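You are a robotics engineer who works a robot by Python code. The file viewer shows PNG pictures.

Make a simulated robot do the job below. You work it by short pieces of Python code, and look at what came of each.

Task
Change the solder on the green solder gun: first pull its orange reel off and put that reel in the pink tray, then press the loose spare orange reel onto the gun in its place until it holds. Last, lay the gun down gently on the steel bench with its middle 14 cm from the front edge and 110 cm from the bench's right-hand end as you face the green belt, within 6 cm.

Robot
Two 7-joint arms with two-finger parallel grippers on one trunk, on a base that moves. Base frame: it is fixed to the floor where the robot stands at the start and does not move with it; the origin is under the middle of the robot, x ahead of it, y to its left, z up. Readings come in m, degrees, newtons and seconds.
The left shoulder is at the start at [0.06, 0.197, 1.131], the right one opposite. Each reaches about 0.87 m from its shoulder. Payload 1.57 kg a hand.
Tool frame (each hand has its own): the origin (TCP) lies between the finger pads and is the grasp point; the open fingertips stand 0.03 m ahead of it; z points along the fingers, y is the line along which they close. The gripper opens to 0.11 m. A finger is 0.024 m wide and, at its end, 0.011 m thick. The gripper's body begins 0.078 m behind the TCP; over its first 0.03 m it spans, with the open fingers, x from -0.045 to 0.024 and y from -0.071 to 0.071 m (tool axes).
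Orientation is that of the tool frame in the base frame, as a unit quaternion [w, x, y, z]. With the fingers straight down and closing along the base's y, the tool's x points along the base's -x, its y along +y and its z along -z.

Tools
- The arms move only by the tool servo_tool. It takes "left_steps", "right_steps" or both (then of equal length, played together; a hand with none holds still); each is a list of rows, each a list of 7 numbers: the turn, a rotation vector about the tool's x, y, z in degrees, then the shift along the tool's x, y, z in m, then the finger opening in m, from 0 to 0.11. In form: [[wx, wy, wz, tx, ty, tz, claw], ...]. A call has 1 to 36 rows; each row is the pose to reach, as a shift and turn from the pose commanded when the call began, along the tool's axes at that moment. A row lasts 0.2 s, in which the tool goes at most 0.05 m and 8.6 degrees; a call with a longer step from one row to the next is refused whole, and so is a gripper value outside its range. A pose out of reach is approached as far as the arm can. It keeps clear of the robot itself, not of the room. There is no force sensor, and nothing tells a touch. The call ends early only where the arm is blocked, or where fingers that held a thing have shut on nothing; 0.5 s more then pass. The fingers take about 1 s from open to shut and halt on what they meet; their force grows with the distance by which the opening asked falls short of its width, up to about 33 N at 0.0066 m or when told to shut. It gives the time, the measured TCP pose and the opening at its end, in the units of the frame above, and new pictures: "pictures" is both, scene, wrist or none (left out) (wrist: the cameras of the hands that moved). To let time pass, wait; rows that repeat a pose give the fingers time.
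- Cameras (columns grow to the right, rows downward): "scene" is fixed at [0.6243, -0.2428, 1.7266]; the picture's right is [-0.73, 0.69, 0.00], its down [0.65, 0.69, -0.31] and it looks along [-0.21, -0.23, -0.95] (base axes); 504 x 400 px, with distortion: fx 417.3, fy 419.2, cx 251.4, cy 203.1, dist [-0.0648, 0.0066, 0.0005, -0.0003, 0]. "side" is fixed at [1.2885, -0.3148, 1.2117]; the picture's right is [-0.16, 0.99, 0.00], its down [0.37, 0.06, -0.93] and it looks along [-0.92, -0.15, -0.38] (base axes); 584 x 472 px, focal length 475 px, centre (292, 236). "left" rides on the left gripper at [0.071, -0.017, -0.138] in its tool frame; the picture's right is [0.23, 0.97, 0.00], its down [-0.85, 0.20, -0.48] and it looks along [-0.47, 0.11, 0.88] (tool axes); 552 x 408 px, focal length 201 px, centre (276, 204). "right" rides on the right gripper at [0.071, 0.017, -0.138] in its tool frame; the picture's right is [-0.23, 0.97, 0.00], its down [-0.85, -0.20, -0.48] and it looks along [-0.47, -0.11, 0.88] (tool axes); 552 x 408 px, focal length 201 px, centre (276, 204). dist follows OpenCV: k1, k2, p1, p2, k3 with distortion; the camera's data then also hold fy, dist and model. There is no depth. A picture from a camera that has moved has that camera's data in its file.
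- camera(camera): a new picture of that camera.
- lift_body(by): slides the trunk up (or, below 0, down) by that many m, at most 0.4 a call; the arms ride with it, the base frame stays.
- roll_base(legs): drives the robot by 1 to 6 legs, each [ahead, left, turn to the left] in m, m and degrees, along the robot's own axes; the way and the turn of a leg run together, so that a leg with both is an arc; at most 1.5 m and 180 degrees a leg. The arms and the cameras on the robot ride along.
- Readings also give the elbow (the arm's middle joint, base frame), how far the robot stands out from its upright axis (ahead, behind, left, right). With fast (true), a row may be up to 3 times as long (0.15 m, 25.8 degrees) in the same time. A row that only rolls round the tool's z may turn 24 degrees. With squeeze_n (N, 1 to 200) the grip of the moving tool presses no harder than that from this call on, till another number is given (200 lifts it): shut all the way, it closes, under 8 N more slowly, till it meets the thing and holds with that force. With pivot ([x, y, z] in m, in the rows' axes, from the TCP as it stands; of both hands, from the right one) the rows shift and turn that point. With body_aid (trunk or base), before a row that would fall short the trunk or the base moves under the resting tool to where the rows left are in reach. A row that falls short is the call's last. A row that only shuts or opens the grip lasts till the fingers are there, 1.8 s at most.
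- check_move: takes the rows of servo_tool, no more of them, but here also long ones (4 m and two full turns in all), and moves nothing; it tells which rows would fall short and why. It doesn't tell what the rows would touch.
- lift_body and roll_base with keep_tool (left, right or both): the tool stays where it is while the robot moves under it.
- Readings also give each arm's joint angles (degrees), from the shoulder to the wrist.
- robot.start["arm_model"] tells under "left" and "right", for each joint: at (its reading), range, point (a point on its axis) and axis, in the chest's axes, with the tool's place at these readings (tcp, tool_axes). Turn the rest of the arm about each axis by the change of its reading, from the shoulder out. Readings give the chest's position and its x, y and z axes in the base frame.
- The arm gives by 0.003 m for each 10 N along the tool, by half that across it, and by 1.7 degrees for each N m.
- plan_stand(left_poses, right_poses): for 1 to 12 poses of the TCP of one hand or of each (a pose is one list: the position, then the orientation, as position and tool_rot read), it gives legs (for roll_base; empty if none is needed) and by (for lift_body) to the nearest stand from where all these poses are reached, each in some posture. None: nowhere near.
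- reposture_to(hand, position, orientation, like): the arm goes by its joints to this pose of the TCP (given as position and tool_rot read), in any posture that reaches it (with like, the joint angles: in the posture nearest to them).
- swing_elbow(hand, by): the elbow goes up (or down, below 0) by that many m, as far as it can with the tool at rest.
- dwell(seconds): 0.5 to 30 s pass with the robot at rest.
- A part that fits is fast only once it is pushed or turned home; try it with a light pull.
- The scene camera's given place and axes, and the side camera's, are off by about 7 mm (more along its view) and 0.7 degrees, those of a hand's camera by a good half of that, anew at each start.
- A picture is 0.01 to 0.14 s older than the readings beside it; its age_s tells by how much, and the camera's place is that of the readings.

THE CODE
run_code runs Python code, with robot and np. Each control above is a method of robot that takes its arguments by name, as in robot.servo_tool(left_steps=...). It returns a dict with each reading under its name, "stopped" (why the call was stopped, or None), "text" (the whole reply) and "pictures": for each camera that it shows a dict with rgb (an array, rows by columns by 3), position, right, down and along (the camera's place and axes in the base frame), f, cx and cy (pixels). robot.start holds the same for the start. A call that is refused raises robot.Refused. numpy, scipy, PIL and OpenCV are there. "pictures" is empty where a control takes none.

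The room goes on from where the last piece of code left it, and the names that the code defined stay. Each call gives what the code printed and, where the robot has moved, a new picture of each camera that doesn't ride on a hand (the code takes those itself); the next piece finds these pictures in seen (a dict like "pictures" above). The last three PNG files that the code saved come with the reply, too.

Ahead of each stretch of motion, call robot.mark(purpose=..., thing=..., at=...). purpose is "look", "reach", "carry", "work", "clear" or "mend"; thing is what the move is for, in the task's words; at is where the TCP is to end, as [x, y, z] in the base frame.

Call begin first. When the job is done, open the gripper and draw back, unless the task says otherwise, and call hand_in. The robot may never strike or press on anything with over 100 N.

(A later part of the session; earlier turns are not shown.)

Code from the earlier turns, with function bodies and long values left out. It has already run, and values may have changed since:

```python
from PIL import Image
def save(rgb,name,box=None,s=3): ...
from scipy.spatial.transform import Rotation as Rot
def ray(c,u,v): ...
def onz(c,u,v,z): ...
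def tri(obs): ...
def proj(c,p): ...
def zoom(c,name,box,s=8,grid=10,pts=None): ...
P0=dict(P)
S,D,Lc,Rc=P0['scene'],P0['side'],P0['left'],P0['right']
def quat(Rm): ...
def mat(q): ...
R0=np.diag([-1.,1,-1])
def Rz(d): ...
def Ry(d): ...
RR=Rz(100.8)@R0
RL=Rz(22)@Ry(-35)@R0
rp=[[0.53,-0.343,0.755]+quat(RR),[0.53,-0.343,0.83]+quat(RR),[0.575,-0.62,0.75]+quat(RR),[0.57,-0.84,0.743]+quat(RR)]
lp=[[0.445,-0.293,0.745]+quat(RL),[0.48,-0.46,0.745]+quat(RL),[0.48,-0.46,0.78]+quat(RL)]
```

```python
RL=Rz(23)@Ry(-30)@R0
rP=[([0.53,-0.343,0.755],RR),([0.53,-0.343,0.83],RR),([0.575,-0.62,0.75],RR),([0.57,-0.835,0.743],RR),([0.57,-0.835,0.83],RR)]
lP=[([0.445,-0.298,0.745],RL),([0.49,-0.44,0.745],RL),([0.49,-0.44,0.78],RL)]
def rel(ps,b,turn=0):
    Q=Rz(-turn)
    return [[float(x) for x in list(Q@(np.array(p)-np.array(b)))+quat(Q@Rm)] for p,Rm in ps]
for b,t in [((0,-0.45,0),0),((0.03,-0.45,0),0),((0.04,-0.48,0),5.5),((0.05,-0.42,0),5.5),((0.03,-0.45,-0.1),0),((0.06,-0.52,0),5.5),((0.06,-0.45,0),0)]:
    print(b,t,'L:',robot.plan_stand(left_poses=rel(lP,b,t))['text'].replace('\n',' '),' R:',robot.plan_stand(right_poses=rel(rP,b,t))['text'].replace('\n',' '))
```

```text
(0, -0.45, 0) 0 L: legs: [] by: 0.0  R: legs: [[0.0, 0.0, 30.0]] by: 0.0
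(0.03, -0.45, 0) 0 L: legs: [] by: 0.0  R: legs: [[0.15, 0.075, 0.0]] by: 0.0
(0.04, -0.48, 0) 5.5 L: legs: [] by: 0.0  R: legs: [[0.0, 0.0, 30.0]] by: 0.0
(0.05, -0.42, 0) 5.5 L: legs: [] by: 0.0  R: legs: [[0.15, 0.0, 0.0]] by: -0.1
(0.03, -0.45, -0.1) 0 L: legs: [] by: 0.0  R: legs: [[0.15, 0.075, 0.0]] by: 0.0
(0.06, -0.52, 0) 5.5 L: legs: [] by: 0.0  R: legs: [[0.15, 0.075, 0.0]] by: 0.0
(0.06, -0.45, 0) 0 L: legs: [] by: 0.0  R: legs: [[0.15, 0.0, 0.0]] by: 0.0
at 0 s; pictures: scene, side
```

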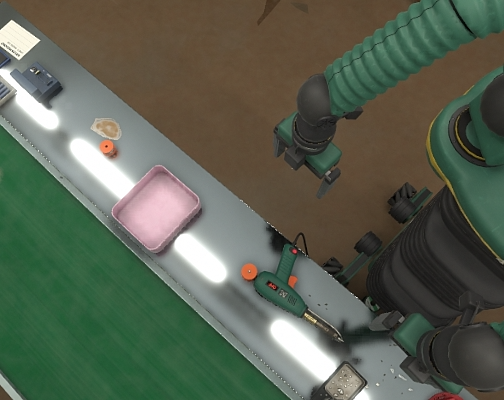

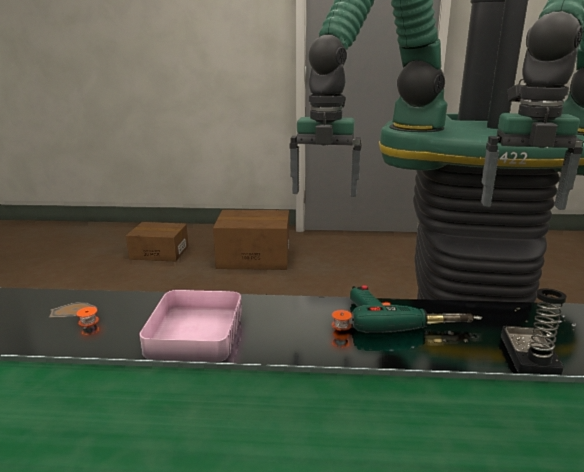

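```python
from scipy.optimize import least_squares
AM=robot.start['arm_model']
def fk(hand,q,full=False):
    m=AM[hand];Rm=np.eye(3);t=np.zeros(3);pts=[]
    for i in range(7):
        p=np.array(m['point'][i]);ax=np.array(m['axis'][i]);ax=ax/np.linalg.norm(ax)
        pts.append(Rm@p+t)
        Ri=Rot.from_rotvec(ax*np.radians(q[i]-m['at'][i])).as_matrix()
        t=t+Rm@(p-Ri@p);Rm=Rm@Ri
    p=Rm@np.array(m['tcp'])+t;T=Rm@np.array(m['tool_axes']).T
    return (p,T,pts) if full else (p,T)
def ik(hand,p,T,q0=None):
    m=AM[hand];q0=np.array(m['at'] if q0 is None else q0,float);rg=np.array(m['range'])
    def f(q):
        a,B=fk(hand,q);return np.r_[(a-p)*1000,Rot.from_matrix(B@T.T).as_rotvec()*300,(q-q0)*0.01]
    r=least_squares(f,q0,bounds=(rg[:,0],rg[:,1]));return r.x.round(0),np.linalg.norm(r.fun[:6]).round(2)
for b,t in [((0.04,-0.48,0),5.5),((0.07,-0.48,-0.12),5.5)]:
    print(b,t)
    for hand,PP in (('right',rP),('left',lP)):
        for r in rel(PP,b,t):
            print(hand,np.round(r[:3],3),ik(hand,np.array(r[:3])-[0,0,1.1306],mat(r[3:])),robot.plan_stand(**{hand+'_poses':[r]})['text'].replace('\n',' '))
```

```text
(0.04, -0.48, 0) 5.5
right [0.501 0.089 0.755] (array([-24.,  69.,  14.,  72., -20.,  41., -50.]), np.float64(0.0)) legs: [[0.0, 0.0, 30.0]] by: 0.0
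right [0.501 0.089 0.83 ] (array([-22.,  59.,  17.,  77., -20.,  47., -50.]), np.float64(0.0)) legs: [[0.15, 0.075, 0.0]] by: 0.0
right [ 0.519 -0.191  0.75 ] (array([ 11.,  62.,  15.,  92., -28.,  30., -74.]), np.float64(0.0)) legs: [] by: 0.0
right [ 0.494 -0.404  0.743] (array([  37.,   66.,   17.,   85.,  -29.,   33., -101.]), np.float64(0.0)) legs: [] by: 0.0
right [ 0.494 -0.404  0.83 ] (array([  39.,   54.,   20.,   91.,  -25.,   40., -103.]), np.float64(0.0)) legs: [] by: 0.0
left [0.421 0.142 0.745] (array([-39.,  60., -16., 132.,  16., -32.,  35.]), np.float64(0.0)) legs: [] by: 0.0
left [ 0.452 -0.003  0.745] (array([-68.,  66., -30., 112.,  23.,  -4.,  51.]), np.float64(0.0)) legs: [] by: 0.0
left [ 0.452 -0.003  0.78 ] (array([-69.,  61., -32., 115.,  20.,  -2.,  52.]), np.float64(0.0)) legs: [] by: 0.0
(0.07, -0.48, -0.12) 5.5
right [0.471 0.092 0.875] (array([-22.,  51.,  19.,  85., -20.,  47., -47.]), np.float64(0.0)) legs: [[0.15, 0.0, 0.0]] by: 0.0
right [0.471 0.092 0.95 ] (array([-20.,  43.,  23.,  84., -18.,  56., -48.]), np.float64(0.0)) legs: [[0.15, 0.075, 0.0]] by: 0.0
right [ 0.489 -0.188  0.87 ] (array([ 16.,  42.,  21., 106., -24.,  37., -75.]), np.float64(0.0)) legs: [] by: 0.0
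right [ 0.464 -0.401  0.863] (array([  43.,   46.,   21.,  100.,  -24.,   39., -104.]), np.float64(0.0)) legs: [] by: 0.0
right [ 0.464 -0.401  0.95 ] (array([  44.,   35.,   22.,   99.,  -17.,   50., -109.]), np.float64(0.0)) legs: [] by: 0.0
left [0.391 0.145 0.865] (array([-53.,  35., -31., 147.,  13., -19.,  34.]), np.float64(2.98)) legs: [] by: 0.1
left [ 0.422 -0.     0.865] (array([-80.,  46., -42., 126.,  12.,   5.,  57.]), np.float64(0.0)) legs: [] by: 0.0
left [ 0.422 -0.     0.9  ] (array([-83.,  41., -46., 127.,   5.,   9.,  61.]), np.float64(0.0)) legs: [] by: 0.0
at 0 s; pictures: scene, side
```

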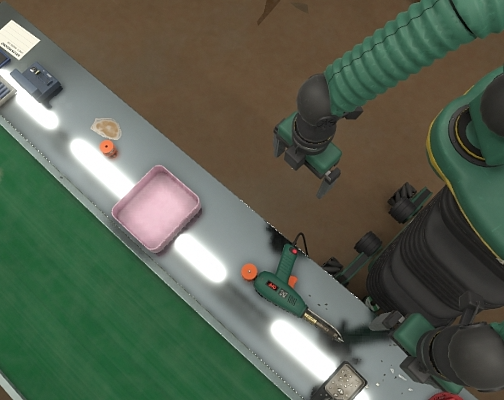

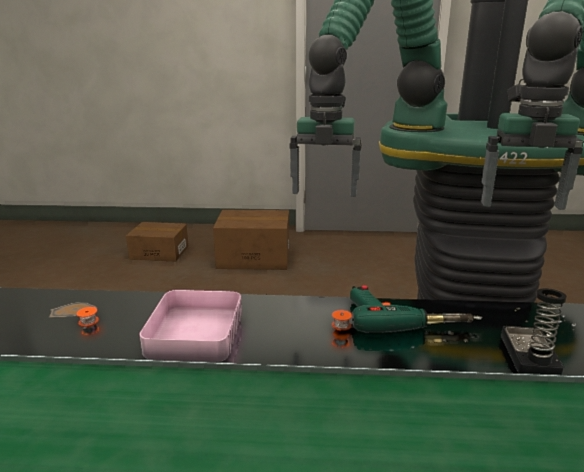

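```python
robot.mark(purpose='reach',thing='green solder gun',at=[0.479,-0.481,0.982])
st=robot.roll_base(legs=[[0.03,-0.44,0]])
print(st['text'])
def snap(names=('left','right','scene','side')):
    return {n:robot.camera(camera=n)['pictures'][n] for n in names}
P1=snap(); st1=st
save(P1['left']['rgb'],'l.png',s=2);save(P1['right']['rgb'],'r.png',s=2)
```

```text
time_s: 8.2
left_position: [0.4543, -0.1647, 0.9839]
left_tool_rot: [0.001, 0.0, 1.0, 0.002]
left_width: 0.1101
left_joint angles: [-18.9, 30.8, 13.3, 97.3, -7.3, 52.8, 34.7]
left_elbow: [0.2418, 0.008, 1.38]
right_position: [0.3378, -0.5215, 0.9561]
right_tool_rot: [0.002, 0.0, 1.0, 0.001]
right_width: 0.1102
right_joint angles: [34.7, 15.5, 1.7, 126.3, -2.3, 38.2, -31.3]
right_elbow: [0.1667, -0.3842, 1.4204]
trunk travel left (down, up): [-0.626, 0.364]
robot x, y, heading: [0.0125, -0.1242, 0.0]
stands out: [0.5, 0.298, 0.29, 0.471]
chest position: [-0.0027, -0.1395, 1.1328]
chest axes: [[1.0, -0.0008, 0.0096], [0.0006, 0.9999, 0.0161], [-0.0096, -0.0161, 0.9998]]
stopped in leg 1: the robot was blocked; the commanded pose is now the measured one
at 8 s; pictures: scene, side, l.png, r.png
```

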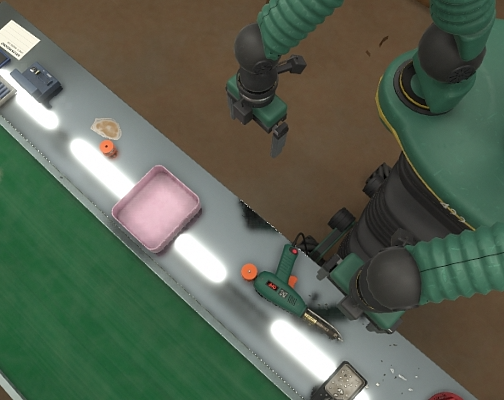

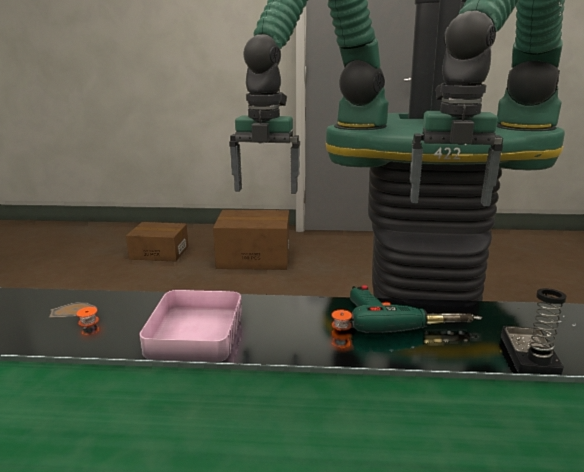

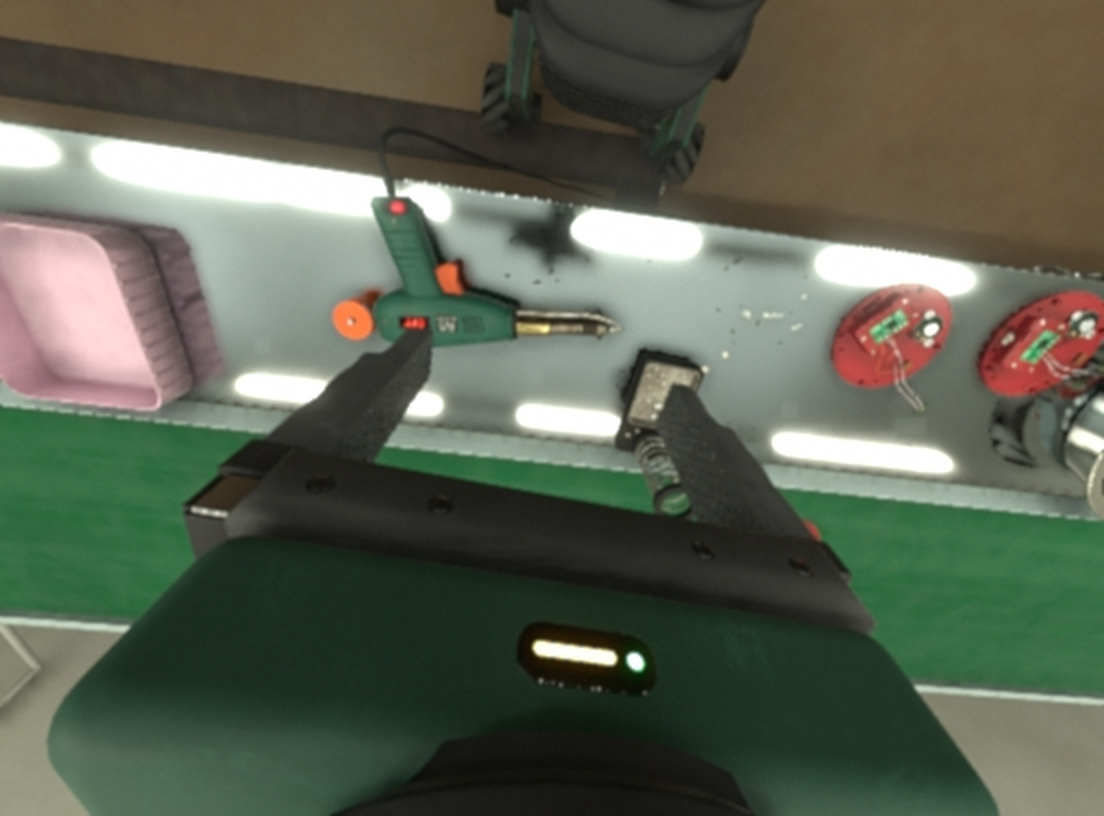

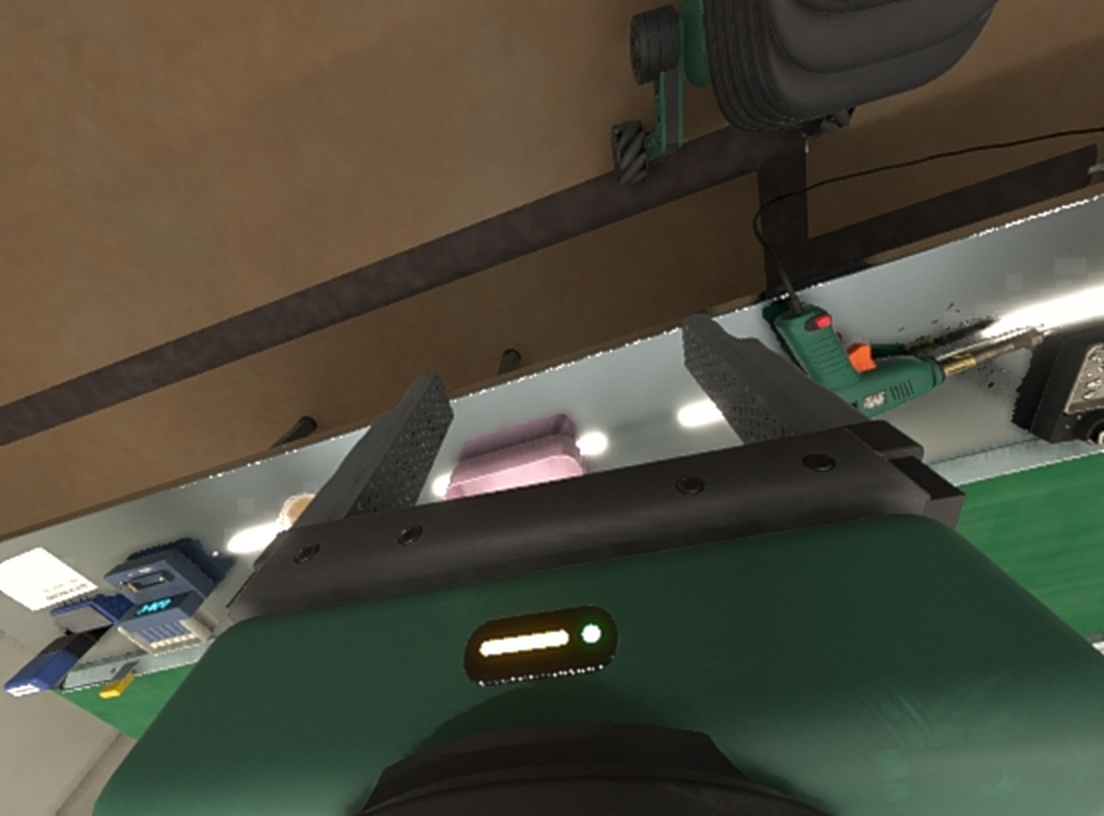

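```python
def gam(c,g=0.55):
    d=dict(c); d['rgb']=(255*(np.asarray(c['rgb'])/255.)**g); return d
def side_by(names,out):
    ims=[Image.open(n) for n in names];W=sum(i.width for i in ims);H=max(i.height for i in ims)
    o=Image.new('RGB',(W,H));x=0
    for i in ims:o.paste(i,(x,0));x+=i.width
    o.save(out)
import os
def pair(A,B,boxA,boxB,s,out,g=0.55):
    zoom(gam(A,g),'/tmp/t1.png',boxA,s);zoom(gam(B,g),'/tmp/t2.png',boxB,s);side_by(['/tmp/t1.png','/tmp/t2.png'],out)
pair(P0['right'],P1['right'],(300,0,440,120),(300,0,440,120),6,'a.png')
pair(P0['left'],P1['left'],(230,0,370,120),(230,0,370,120),6,'b.png')
pair(P0['scene'],P1['scene'],(310,210,420,340),(280,180,390,310),7,'c.png')
```

```text
at 8 s; pictures: t1.png, t2.png, c.png
```

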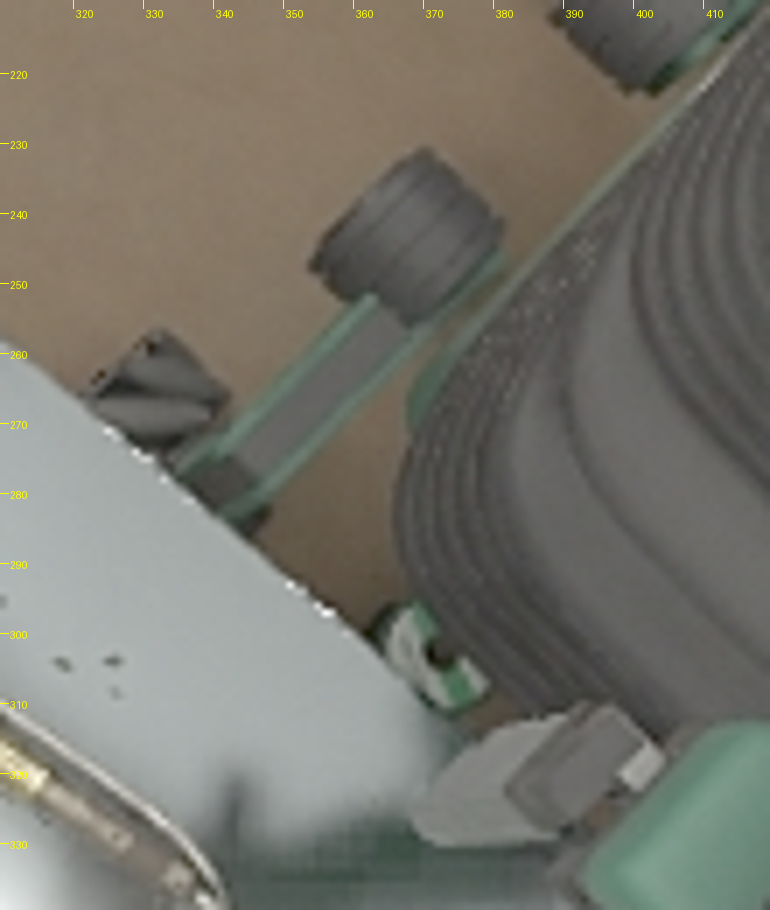

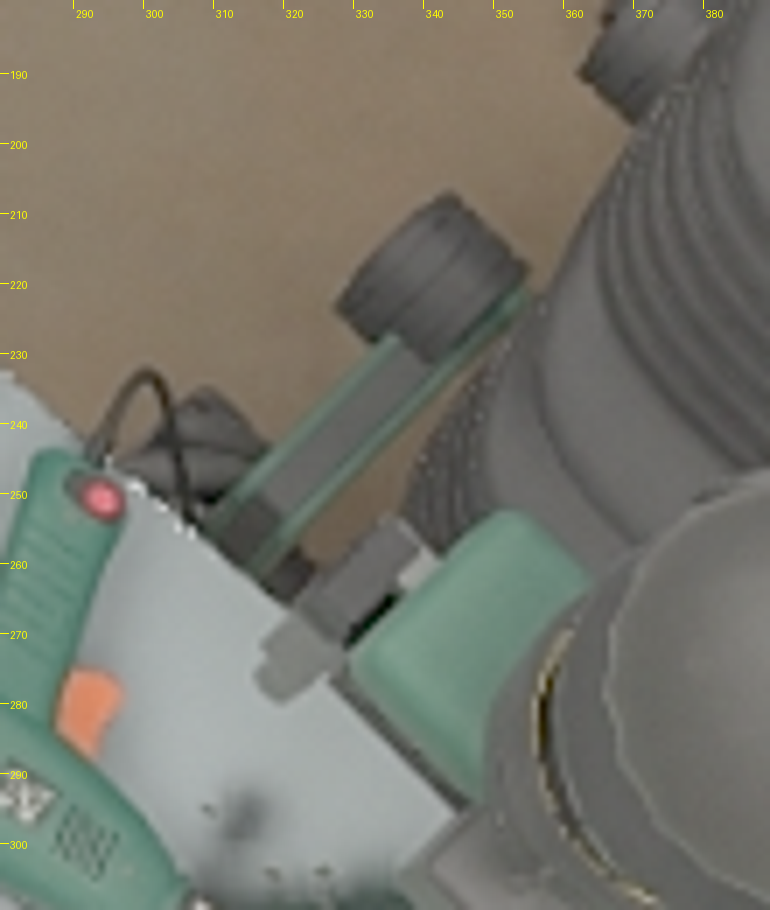

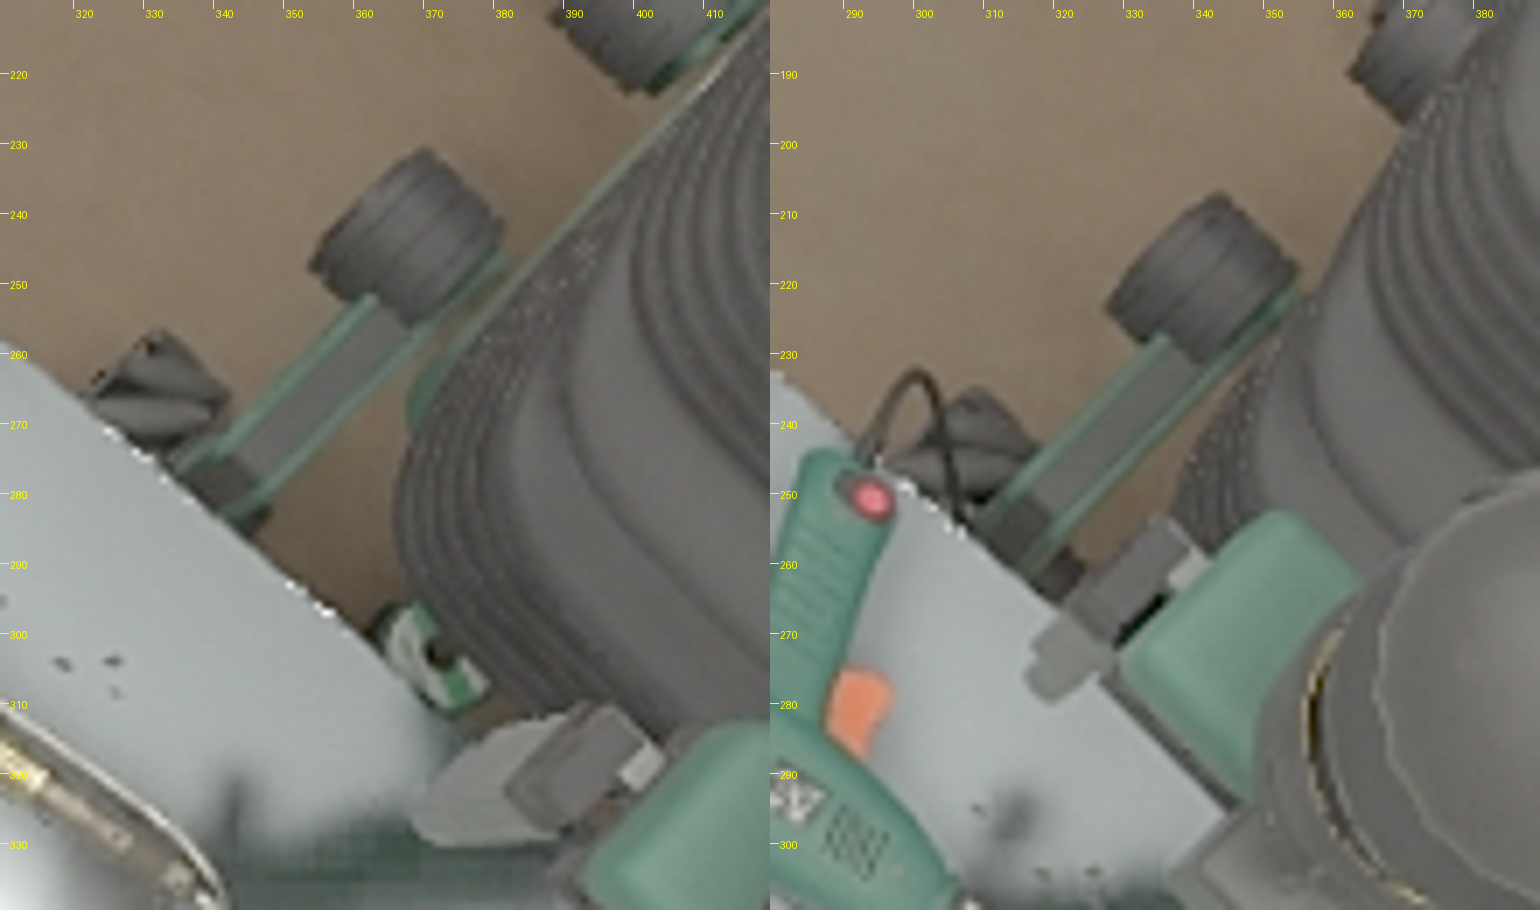

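View /workdir/runs/start0/a.png

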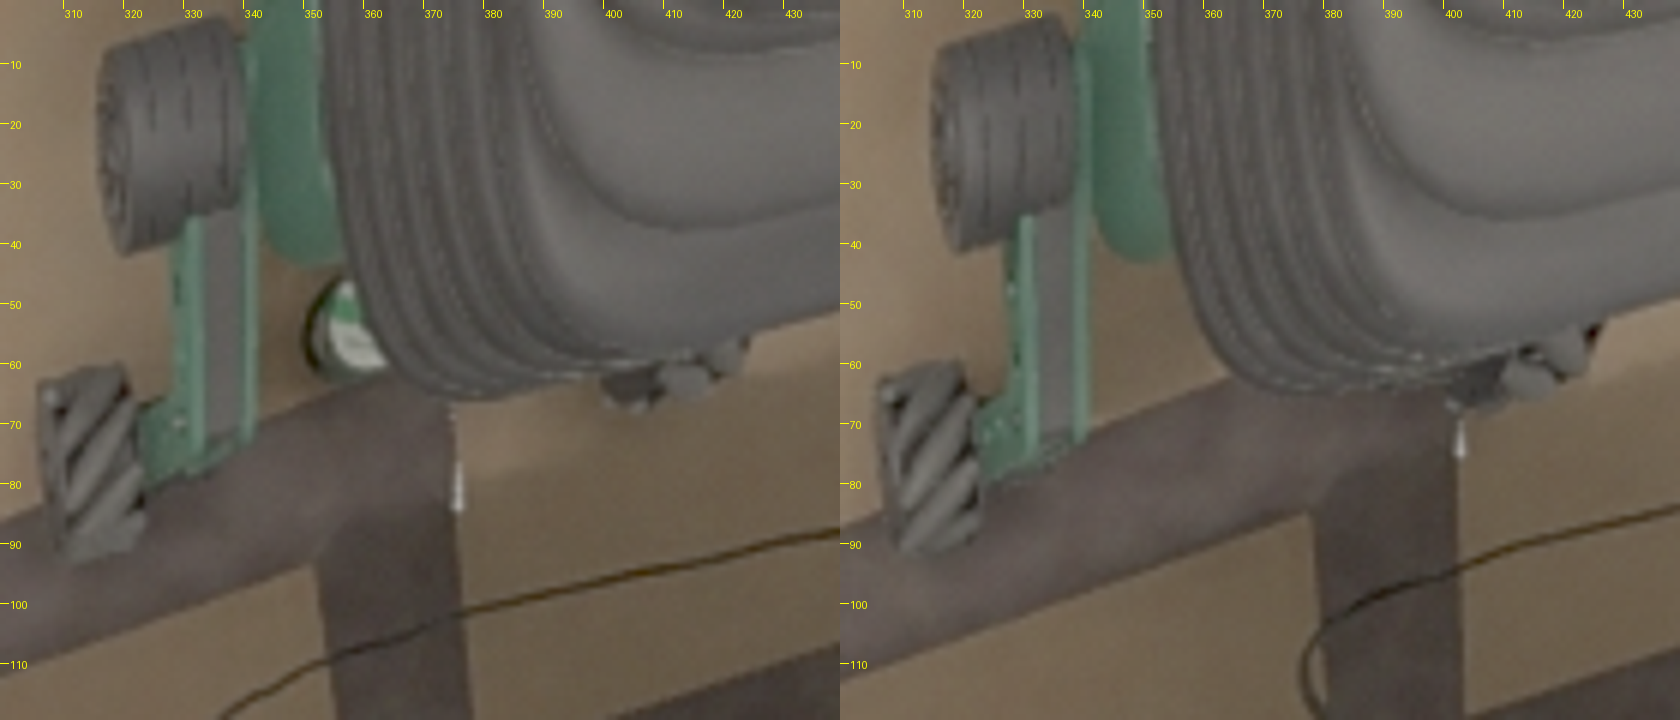

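View /workdir/runs/start0/b.png

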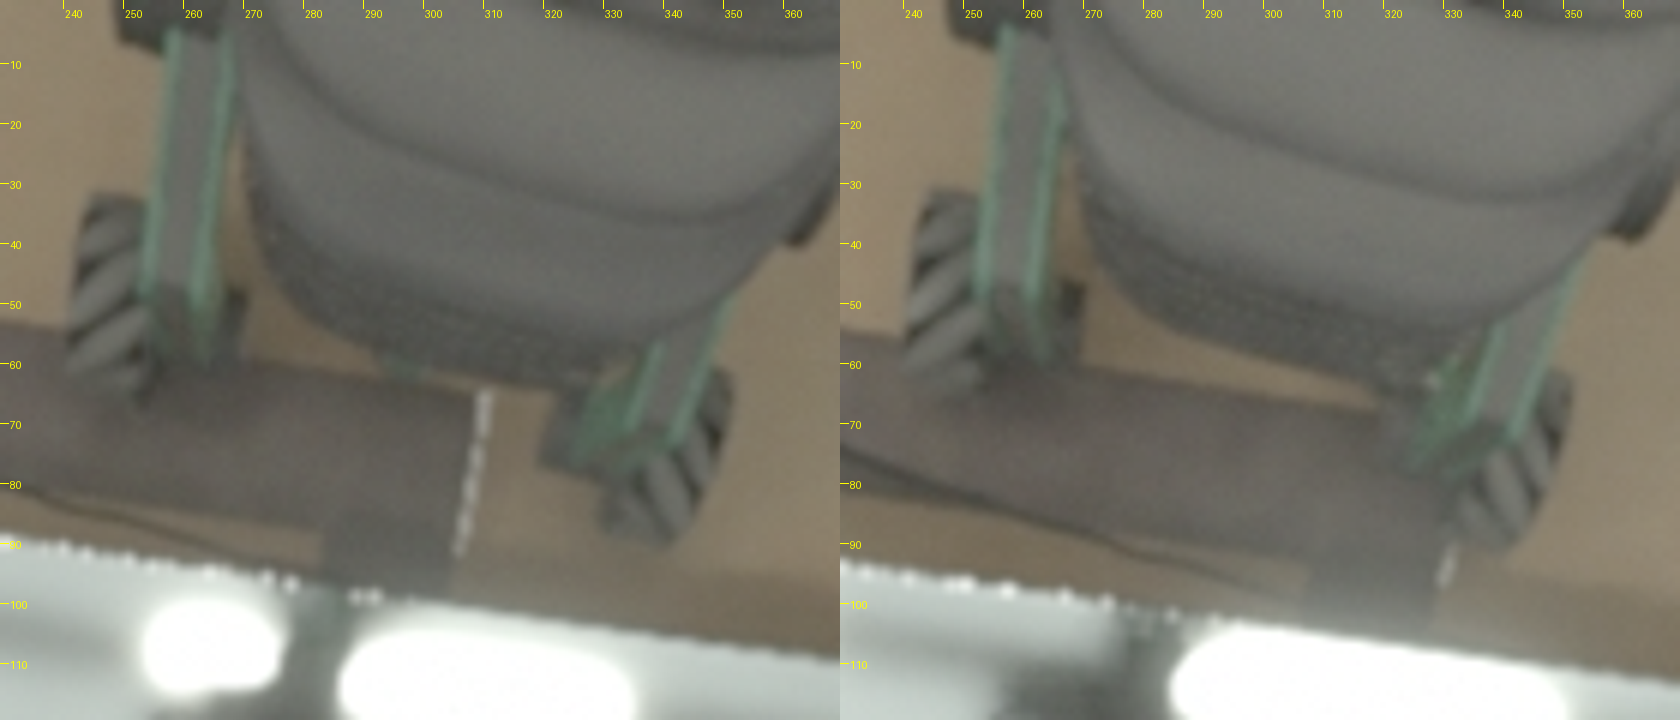

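```python
print('thing',tri([(P0['scene'],371,303),(P0['right'],360,54)]))
print('thing base on floor',onz(P0['right'],350.5,55,0),onz(P0['right'],357,62.5,0),onz(P0['right'],357,46,0),onz(P0['scene'],363,299,0), onz(P0['left'],296,62,0.1))
for Pn in (P0,P1):
    print('LF wheel', onz(Pn['left'],341,75,0.08), 'motor', onz(Pn['left'],320,72,0.08),'RF wheel',onz(Pn['left'],247,48,0.08))
print('strip corner',tri([(P0['left'],283.5,88.5),(P1['left'],307.5,93),(P0['right'],352,93),(P1['right'],378,85)]))
print('strip end',onz(P0['left'],310.5,65,0),onz(P0['left'],232,53.5,0))
zoom(gam(P0['scene'],0.7),'t1.png',(355,285,390,320),22,grid=5)
zoom(gam(P0['right'],0.7),'t2.png',(342,36,377,71),22,grid=5)
zoom(gam(P1['left'],0.7),'t3.png',(305,45,360,100),16,grid=5)
```

```text
thing (array([ 0.1982, -0.0232,  0.1021]), [0.0019, 0.0019])
thing base on floor [ 0.1843 -0.0255  0.    ] [0.2185 0.0013 0.    ] [0.1586 0.0037 0.    ] [ 0.1848 -0.0442  0.    ] [ 0.24   -0.0024  0.1   ]
LF wheel [0.2377 0.2032 0.08  ] motor [0.2481 0.1101 0.08  ] RF wheel [ 0.2373 -0.2123  0.08  ]
LF wheel [0.2451 0.0822 0.08  ] motor [ 0.2556 -0.0113  0.08  ] RF wheel [ 0.2453 -0.3348  0.08  ]
strip corner (array([ 0.3396, -0.0269, -0.0059]), [0.002, 0.0028, 0.0048, 0.0004])
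strip end [0.2223 0.0713 0.    ] [ 0.2615 -0.2871  0.    ]
at 8 s; pictures: t1.png, t2.png, t3.png
```

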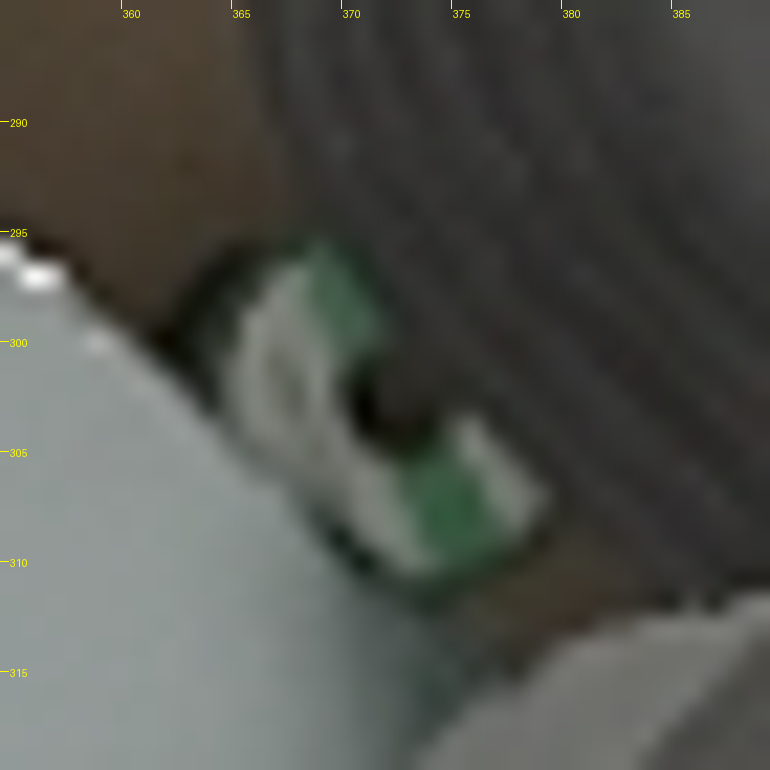

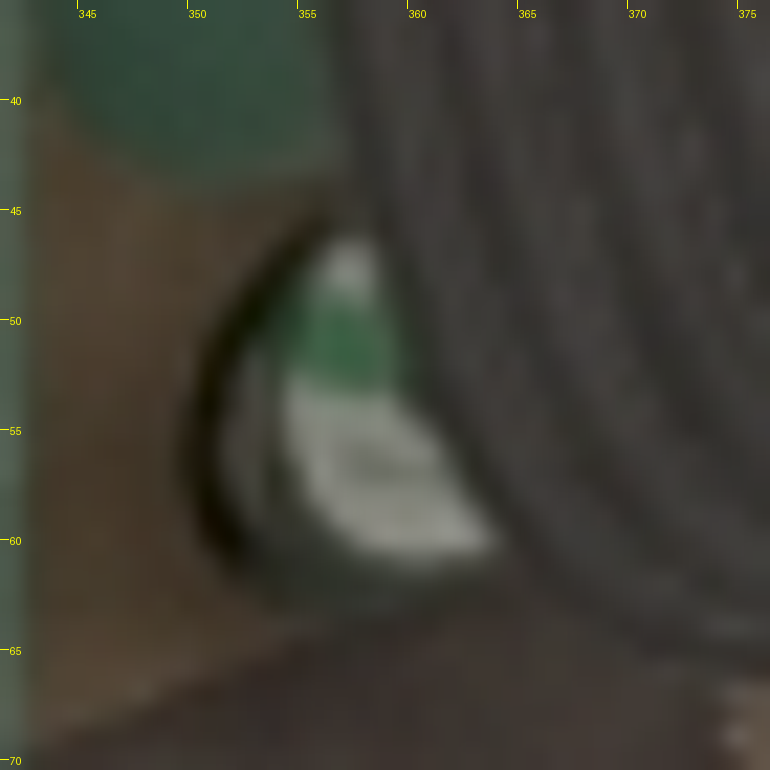

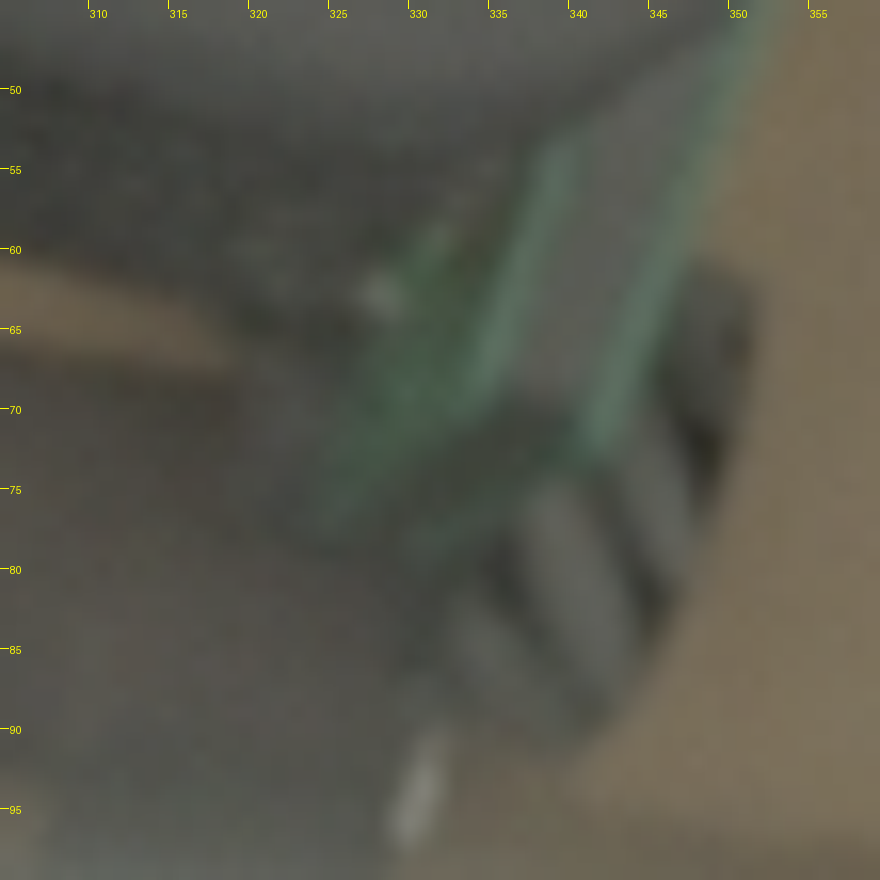

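```python
print('wall',onz(P0['side'],330,232,0),'box',onz(P0['side'],288,268,0))
robot.mark(purpose='mend',thing='base, off the bottle on the floor',at=[0.26,-0.065,0.983])
st=robot.roll_base(legs=[[0.0,0.10,0],[-0.20,0,0]])
print(st['text'])
P2=snap(); st2=st
save(P2['left']['rgb'],'l.png',s=2);save(P2['right']['rgb'],'r.png',s=2)
```

```text
wall [-1.7772 -0.5413  0.    ] box [-1.1696 -0.7338  0.    ]
time_s: 11.0
left_position: [0.2573, -0.0621, 0.9826]
left_tool_rot: [0.001, 0.001, 1.0, 0.002]
left_width: 0.1101
left_joint angles: [-21.3, 30.0, 13.2, 97.5, -8.2, 53.4, 37.7]
left_elbow: [0.0394, 0.0992, 1.3841]
right_position: [0.1418, -0.4208, 0.9541]
right_tool_rot: [0.001, 0.001, 1.0, 0.001]
right_width: 0.1102
right_joint angles: [37.8, 15.7, 1.5, 126.3, -0.7, 38.0, -35.8]
right_elbow: [-0.0363, -0.29, 1.423]
trunk travel left (down, up): [-0.626, 0.364]
robot x, y, heading: [-0.1927, -0.0233, 0.2]
stands out: [0.502, 0.297, 0.3, 0.469]
chest position: [-0.189, -0.0235, 1.1303]
chest axes: [[1.0, -0.0009, -0.0009], [0.0009, 1.0, 0.0016], [0.0009, -0.0016, 1.0]]
at 11 s; pictures: scene, side, l.png, r.png
```

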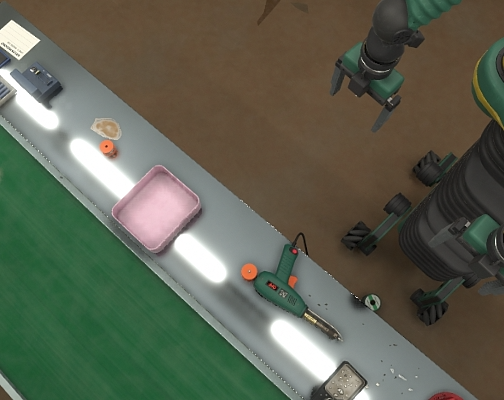

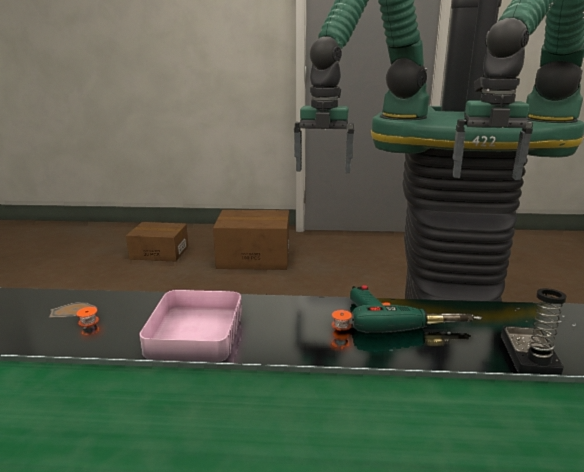

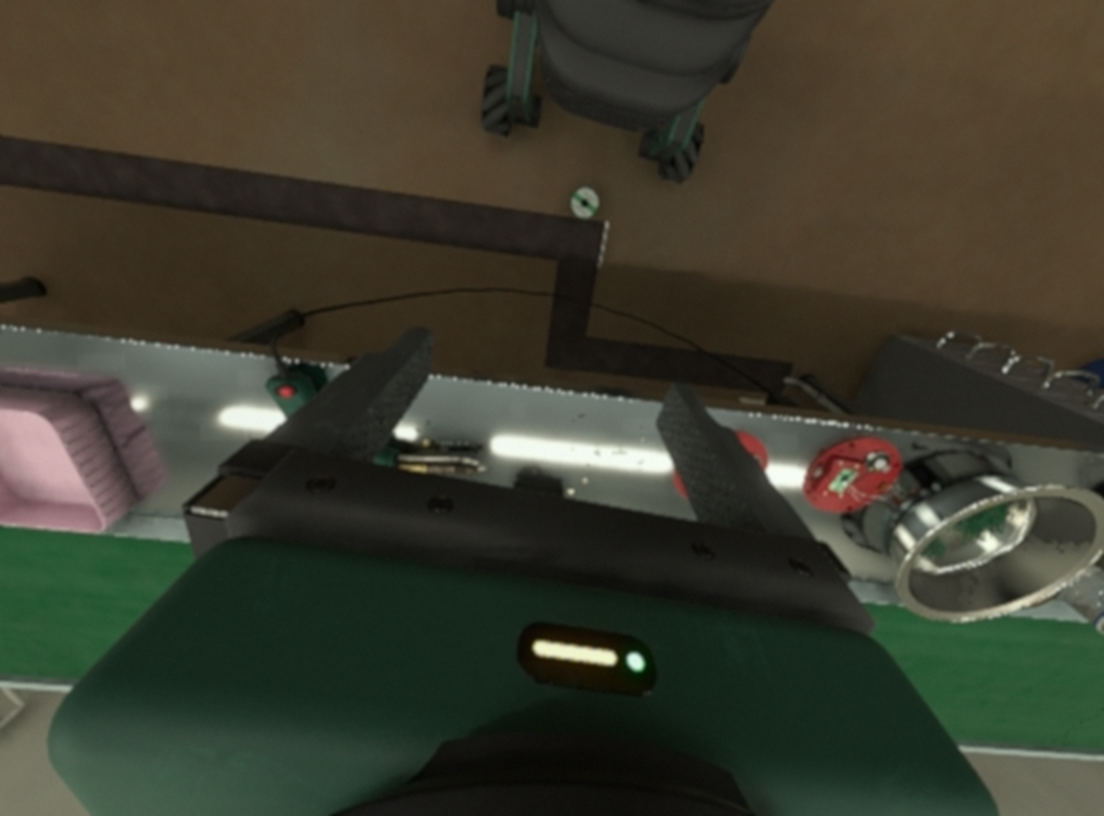

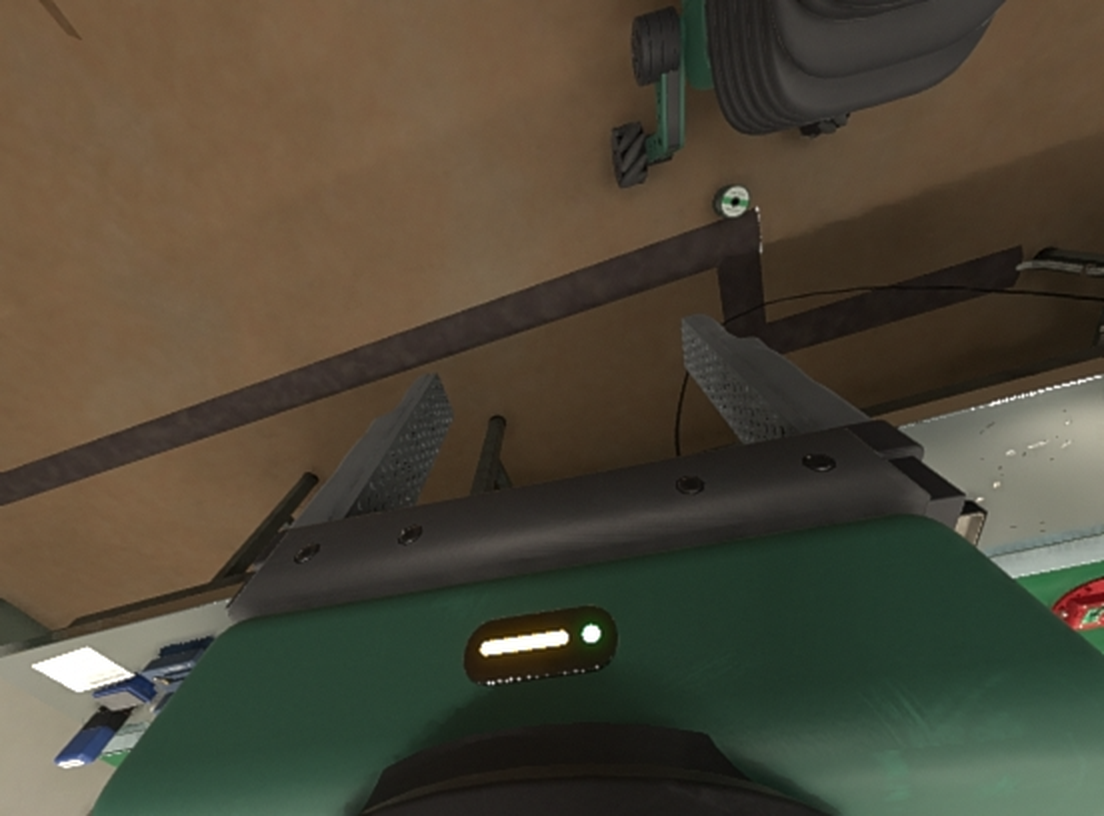

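```python
print('spool top',tri([(P2['scene'],372.5,302.3),(P2['right'],367.3,100.7),(P2['left'],292.3,101.2)]))
print('spool rear edge',onz(P2['left'],293,93,0.07),onz(P2['left'],284.5,101,0.07))
print('LF front',onz(P2['left'],338,91.5,0.07),'LF left',onz(P2['left'],352,66,0.07))
pair(P0['scene'],P2['scene'],(355,285,390,320),(355,285,390,320),16,'c.png',0.7)
zoom(gam(P2['right'],0.7),'a.png',(0,280,130,400),8)
zoom(gam(P2['right'],0.6),'b.png',(0,0,400,260),3,grid=50)
```

```text
spool top (array([ 0.1887, -0.0072,  0.0747]), [0.0115, 0.0021, 0.0117])
spool rear edge [ 0.1605 -0.0017  0.07  ] [ 0.2009 -0.0316  0.07  ]
LF front [0.1081 0.1971 0.07  ] LF left [0.0035 0.2206 0.07  ]
at 11 s; pictures: c.png, a.png, b.png
```

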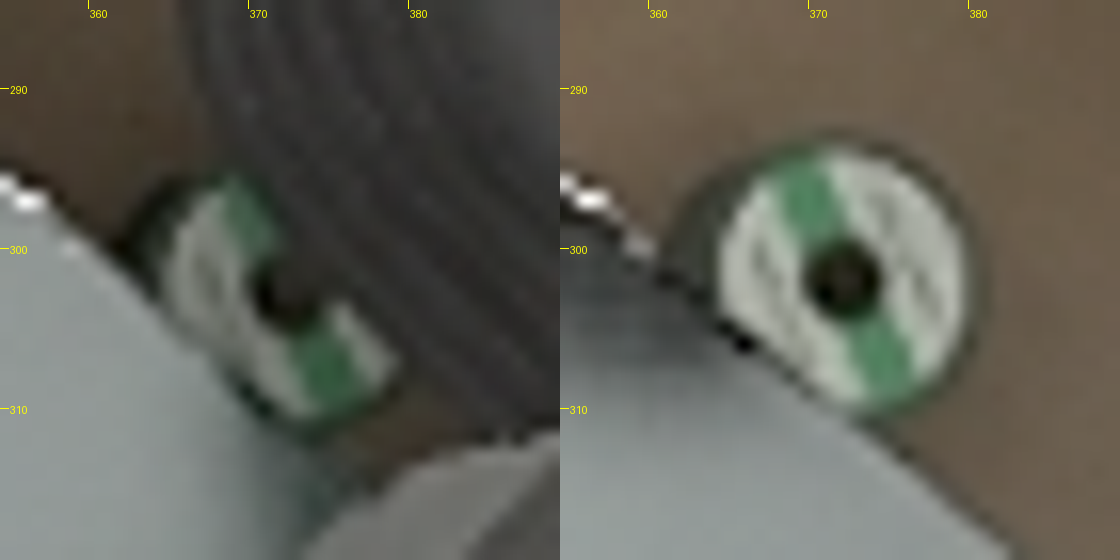

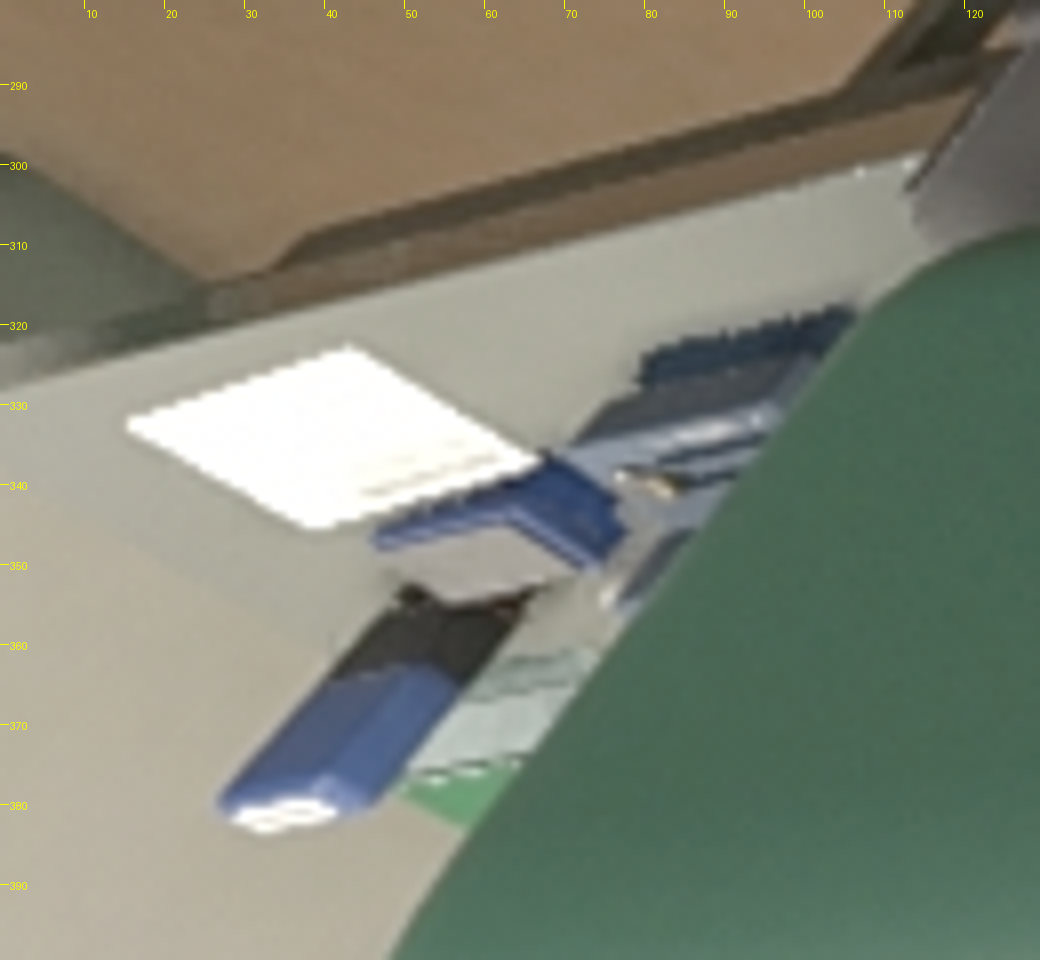

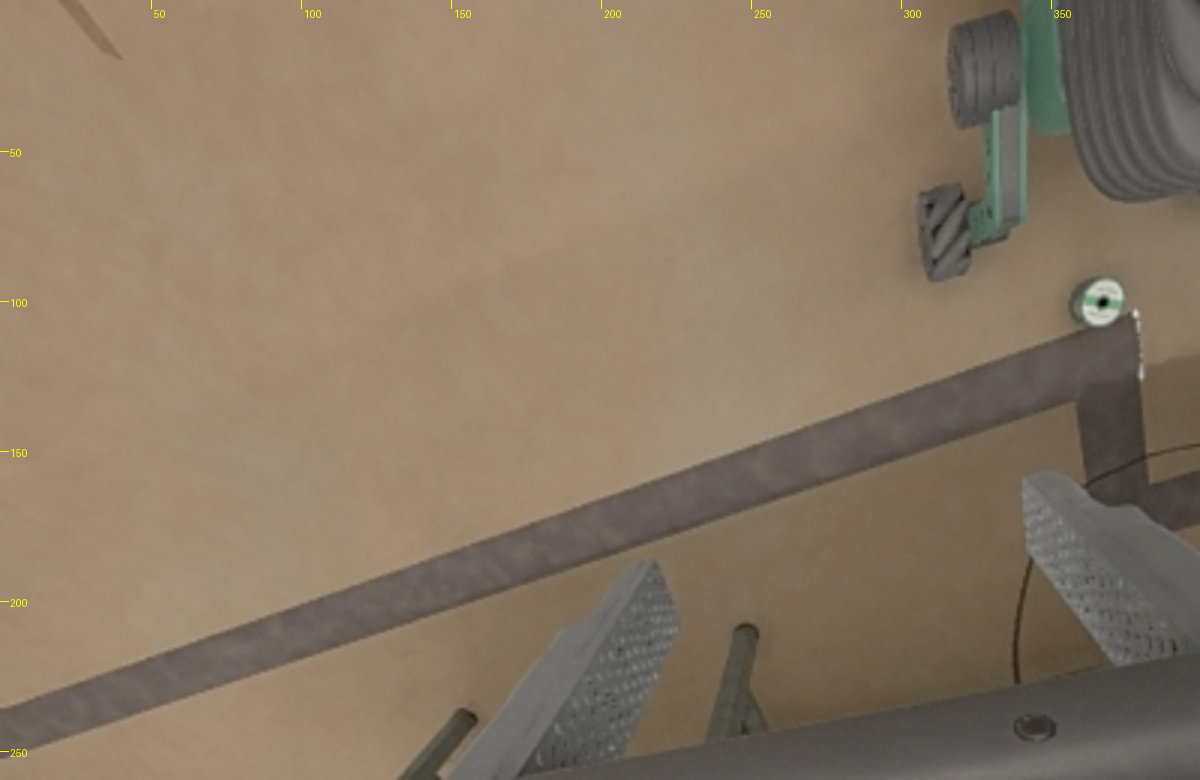

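```python
robot.mark(purpose='reach',thing='green solder gun',at=[0.47,-0.45,0.982])
st=robot.roll_base(legs=[[-0.005,-0.32,0],[0.21,-0.105,4]])
print(st['text'])
P3=snap(); st3=st
save(P3['left']['rgb'],'l.png',s=2);save(P3['right']['rgb'],'r.png',s=2)
```

```text
time_s: 15.1
left_position: [0.4654, -0.4503, 0.9816]
left_tool_rot: [-0.001, -0.035, 0.999, 0.001]
left_width: 0.1101
left_joint angles: [-21.2, 30.0, 13.2, 97.6, -8.1, 53.3, 37.5]
left_elbow: [0.2363, -0.2999, 1.3832]
right_position: [0.3748, -0.8158, 0.9543]
right_tool_rot: [0.0, -0.036, 0.999, 0.001]
right_width: 0.1102
right_joint angles: [37.6, 15.6, 1.5, 126.4, -0.7, 38.0, -35.5]
right_elbow: [0.1886, -0.6976, 1.4224]
trunk travel left (down, up): [-0.626, 0.364]
robot x, y, heading: [0.0178, -0.4391, 4.2]
stands out: [0.502, 0.322, 0.297, 0.47]
chest position: [0.0182, -0.4443, 1.1303]
chest axes: [[0.9976, 0.0694, -0.0009], [-0.0694, 0.9976, 0.0027], [0.0011, -0.0026, 1.0]]
at 15 s; pictures: scene, side, l.png, r.png
```

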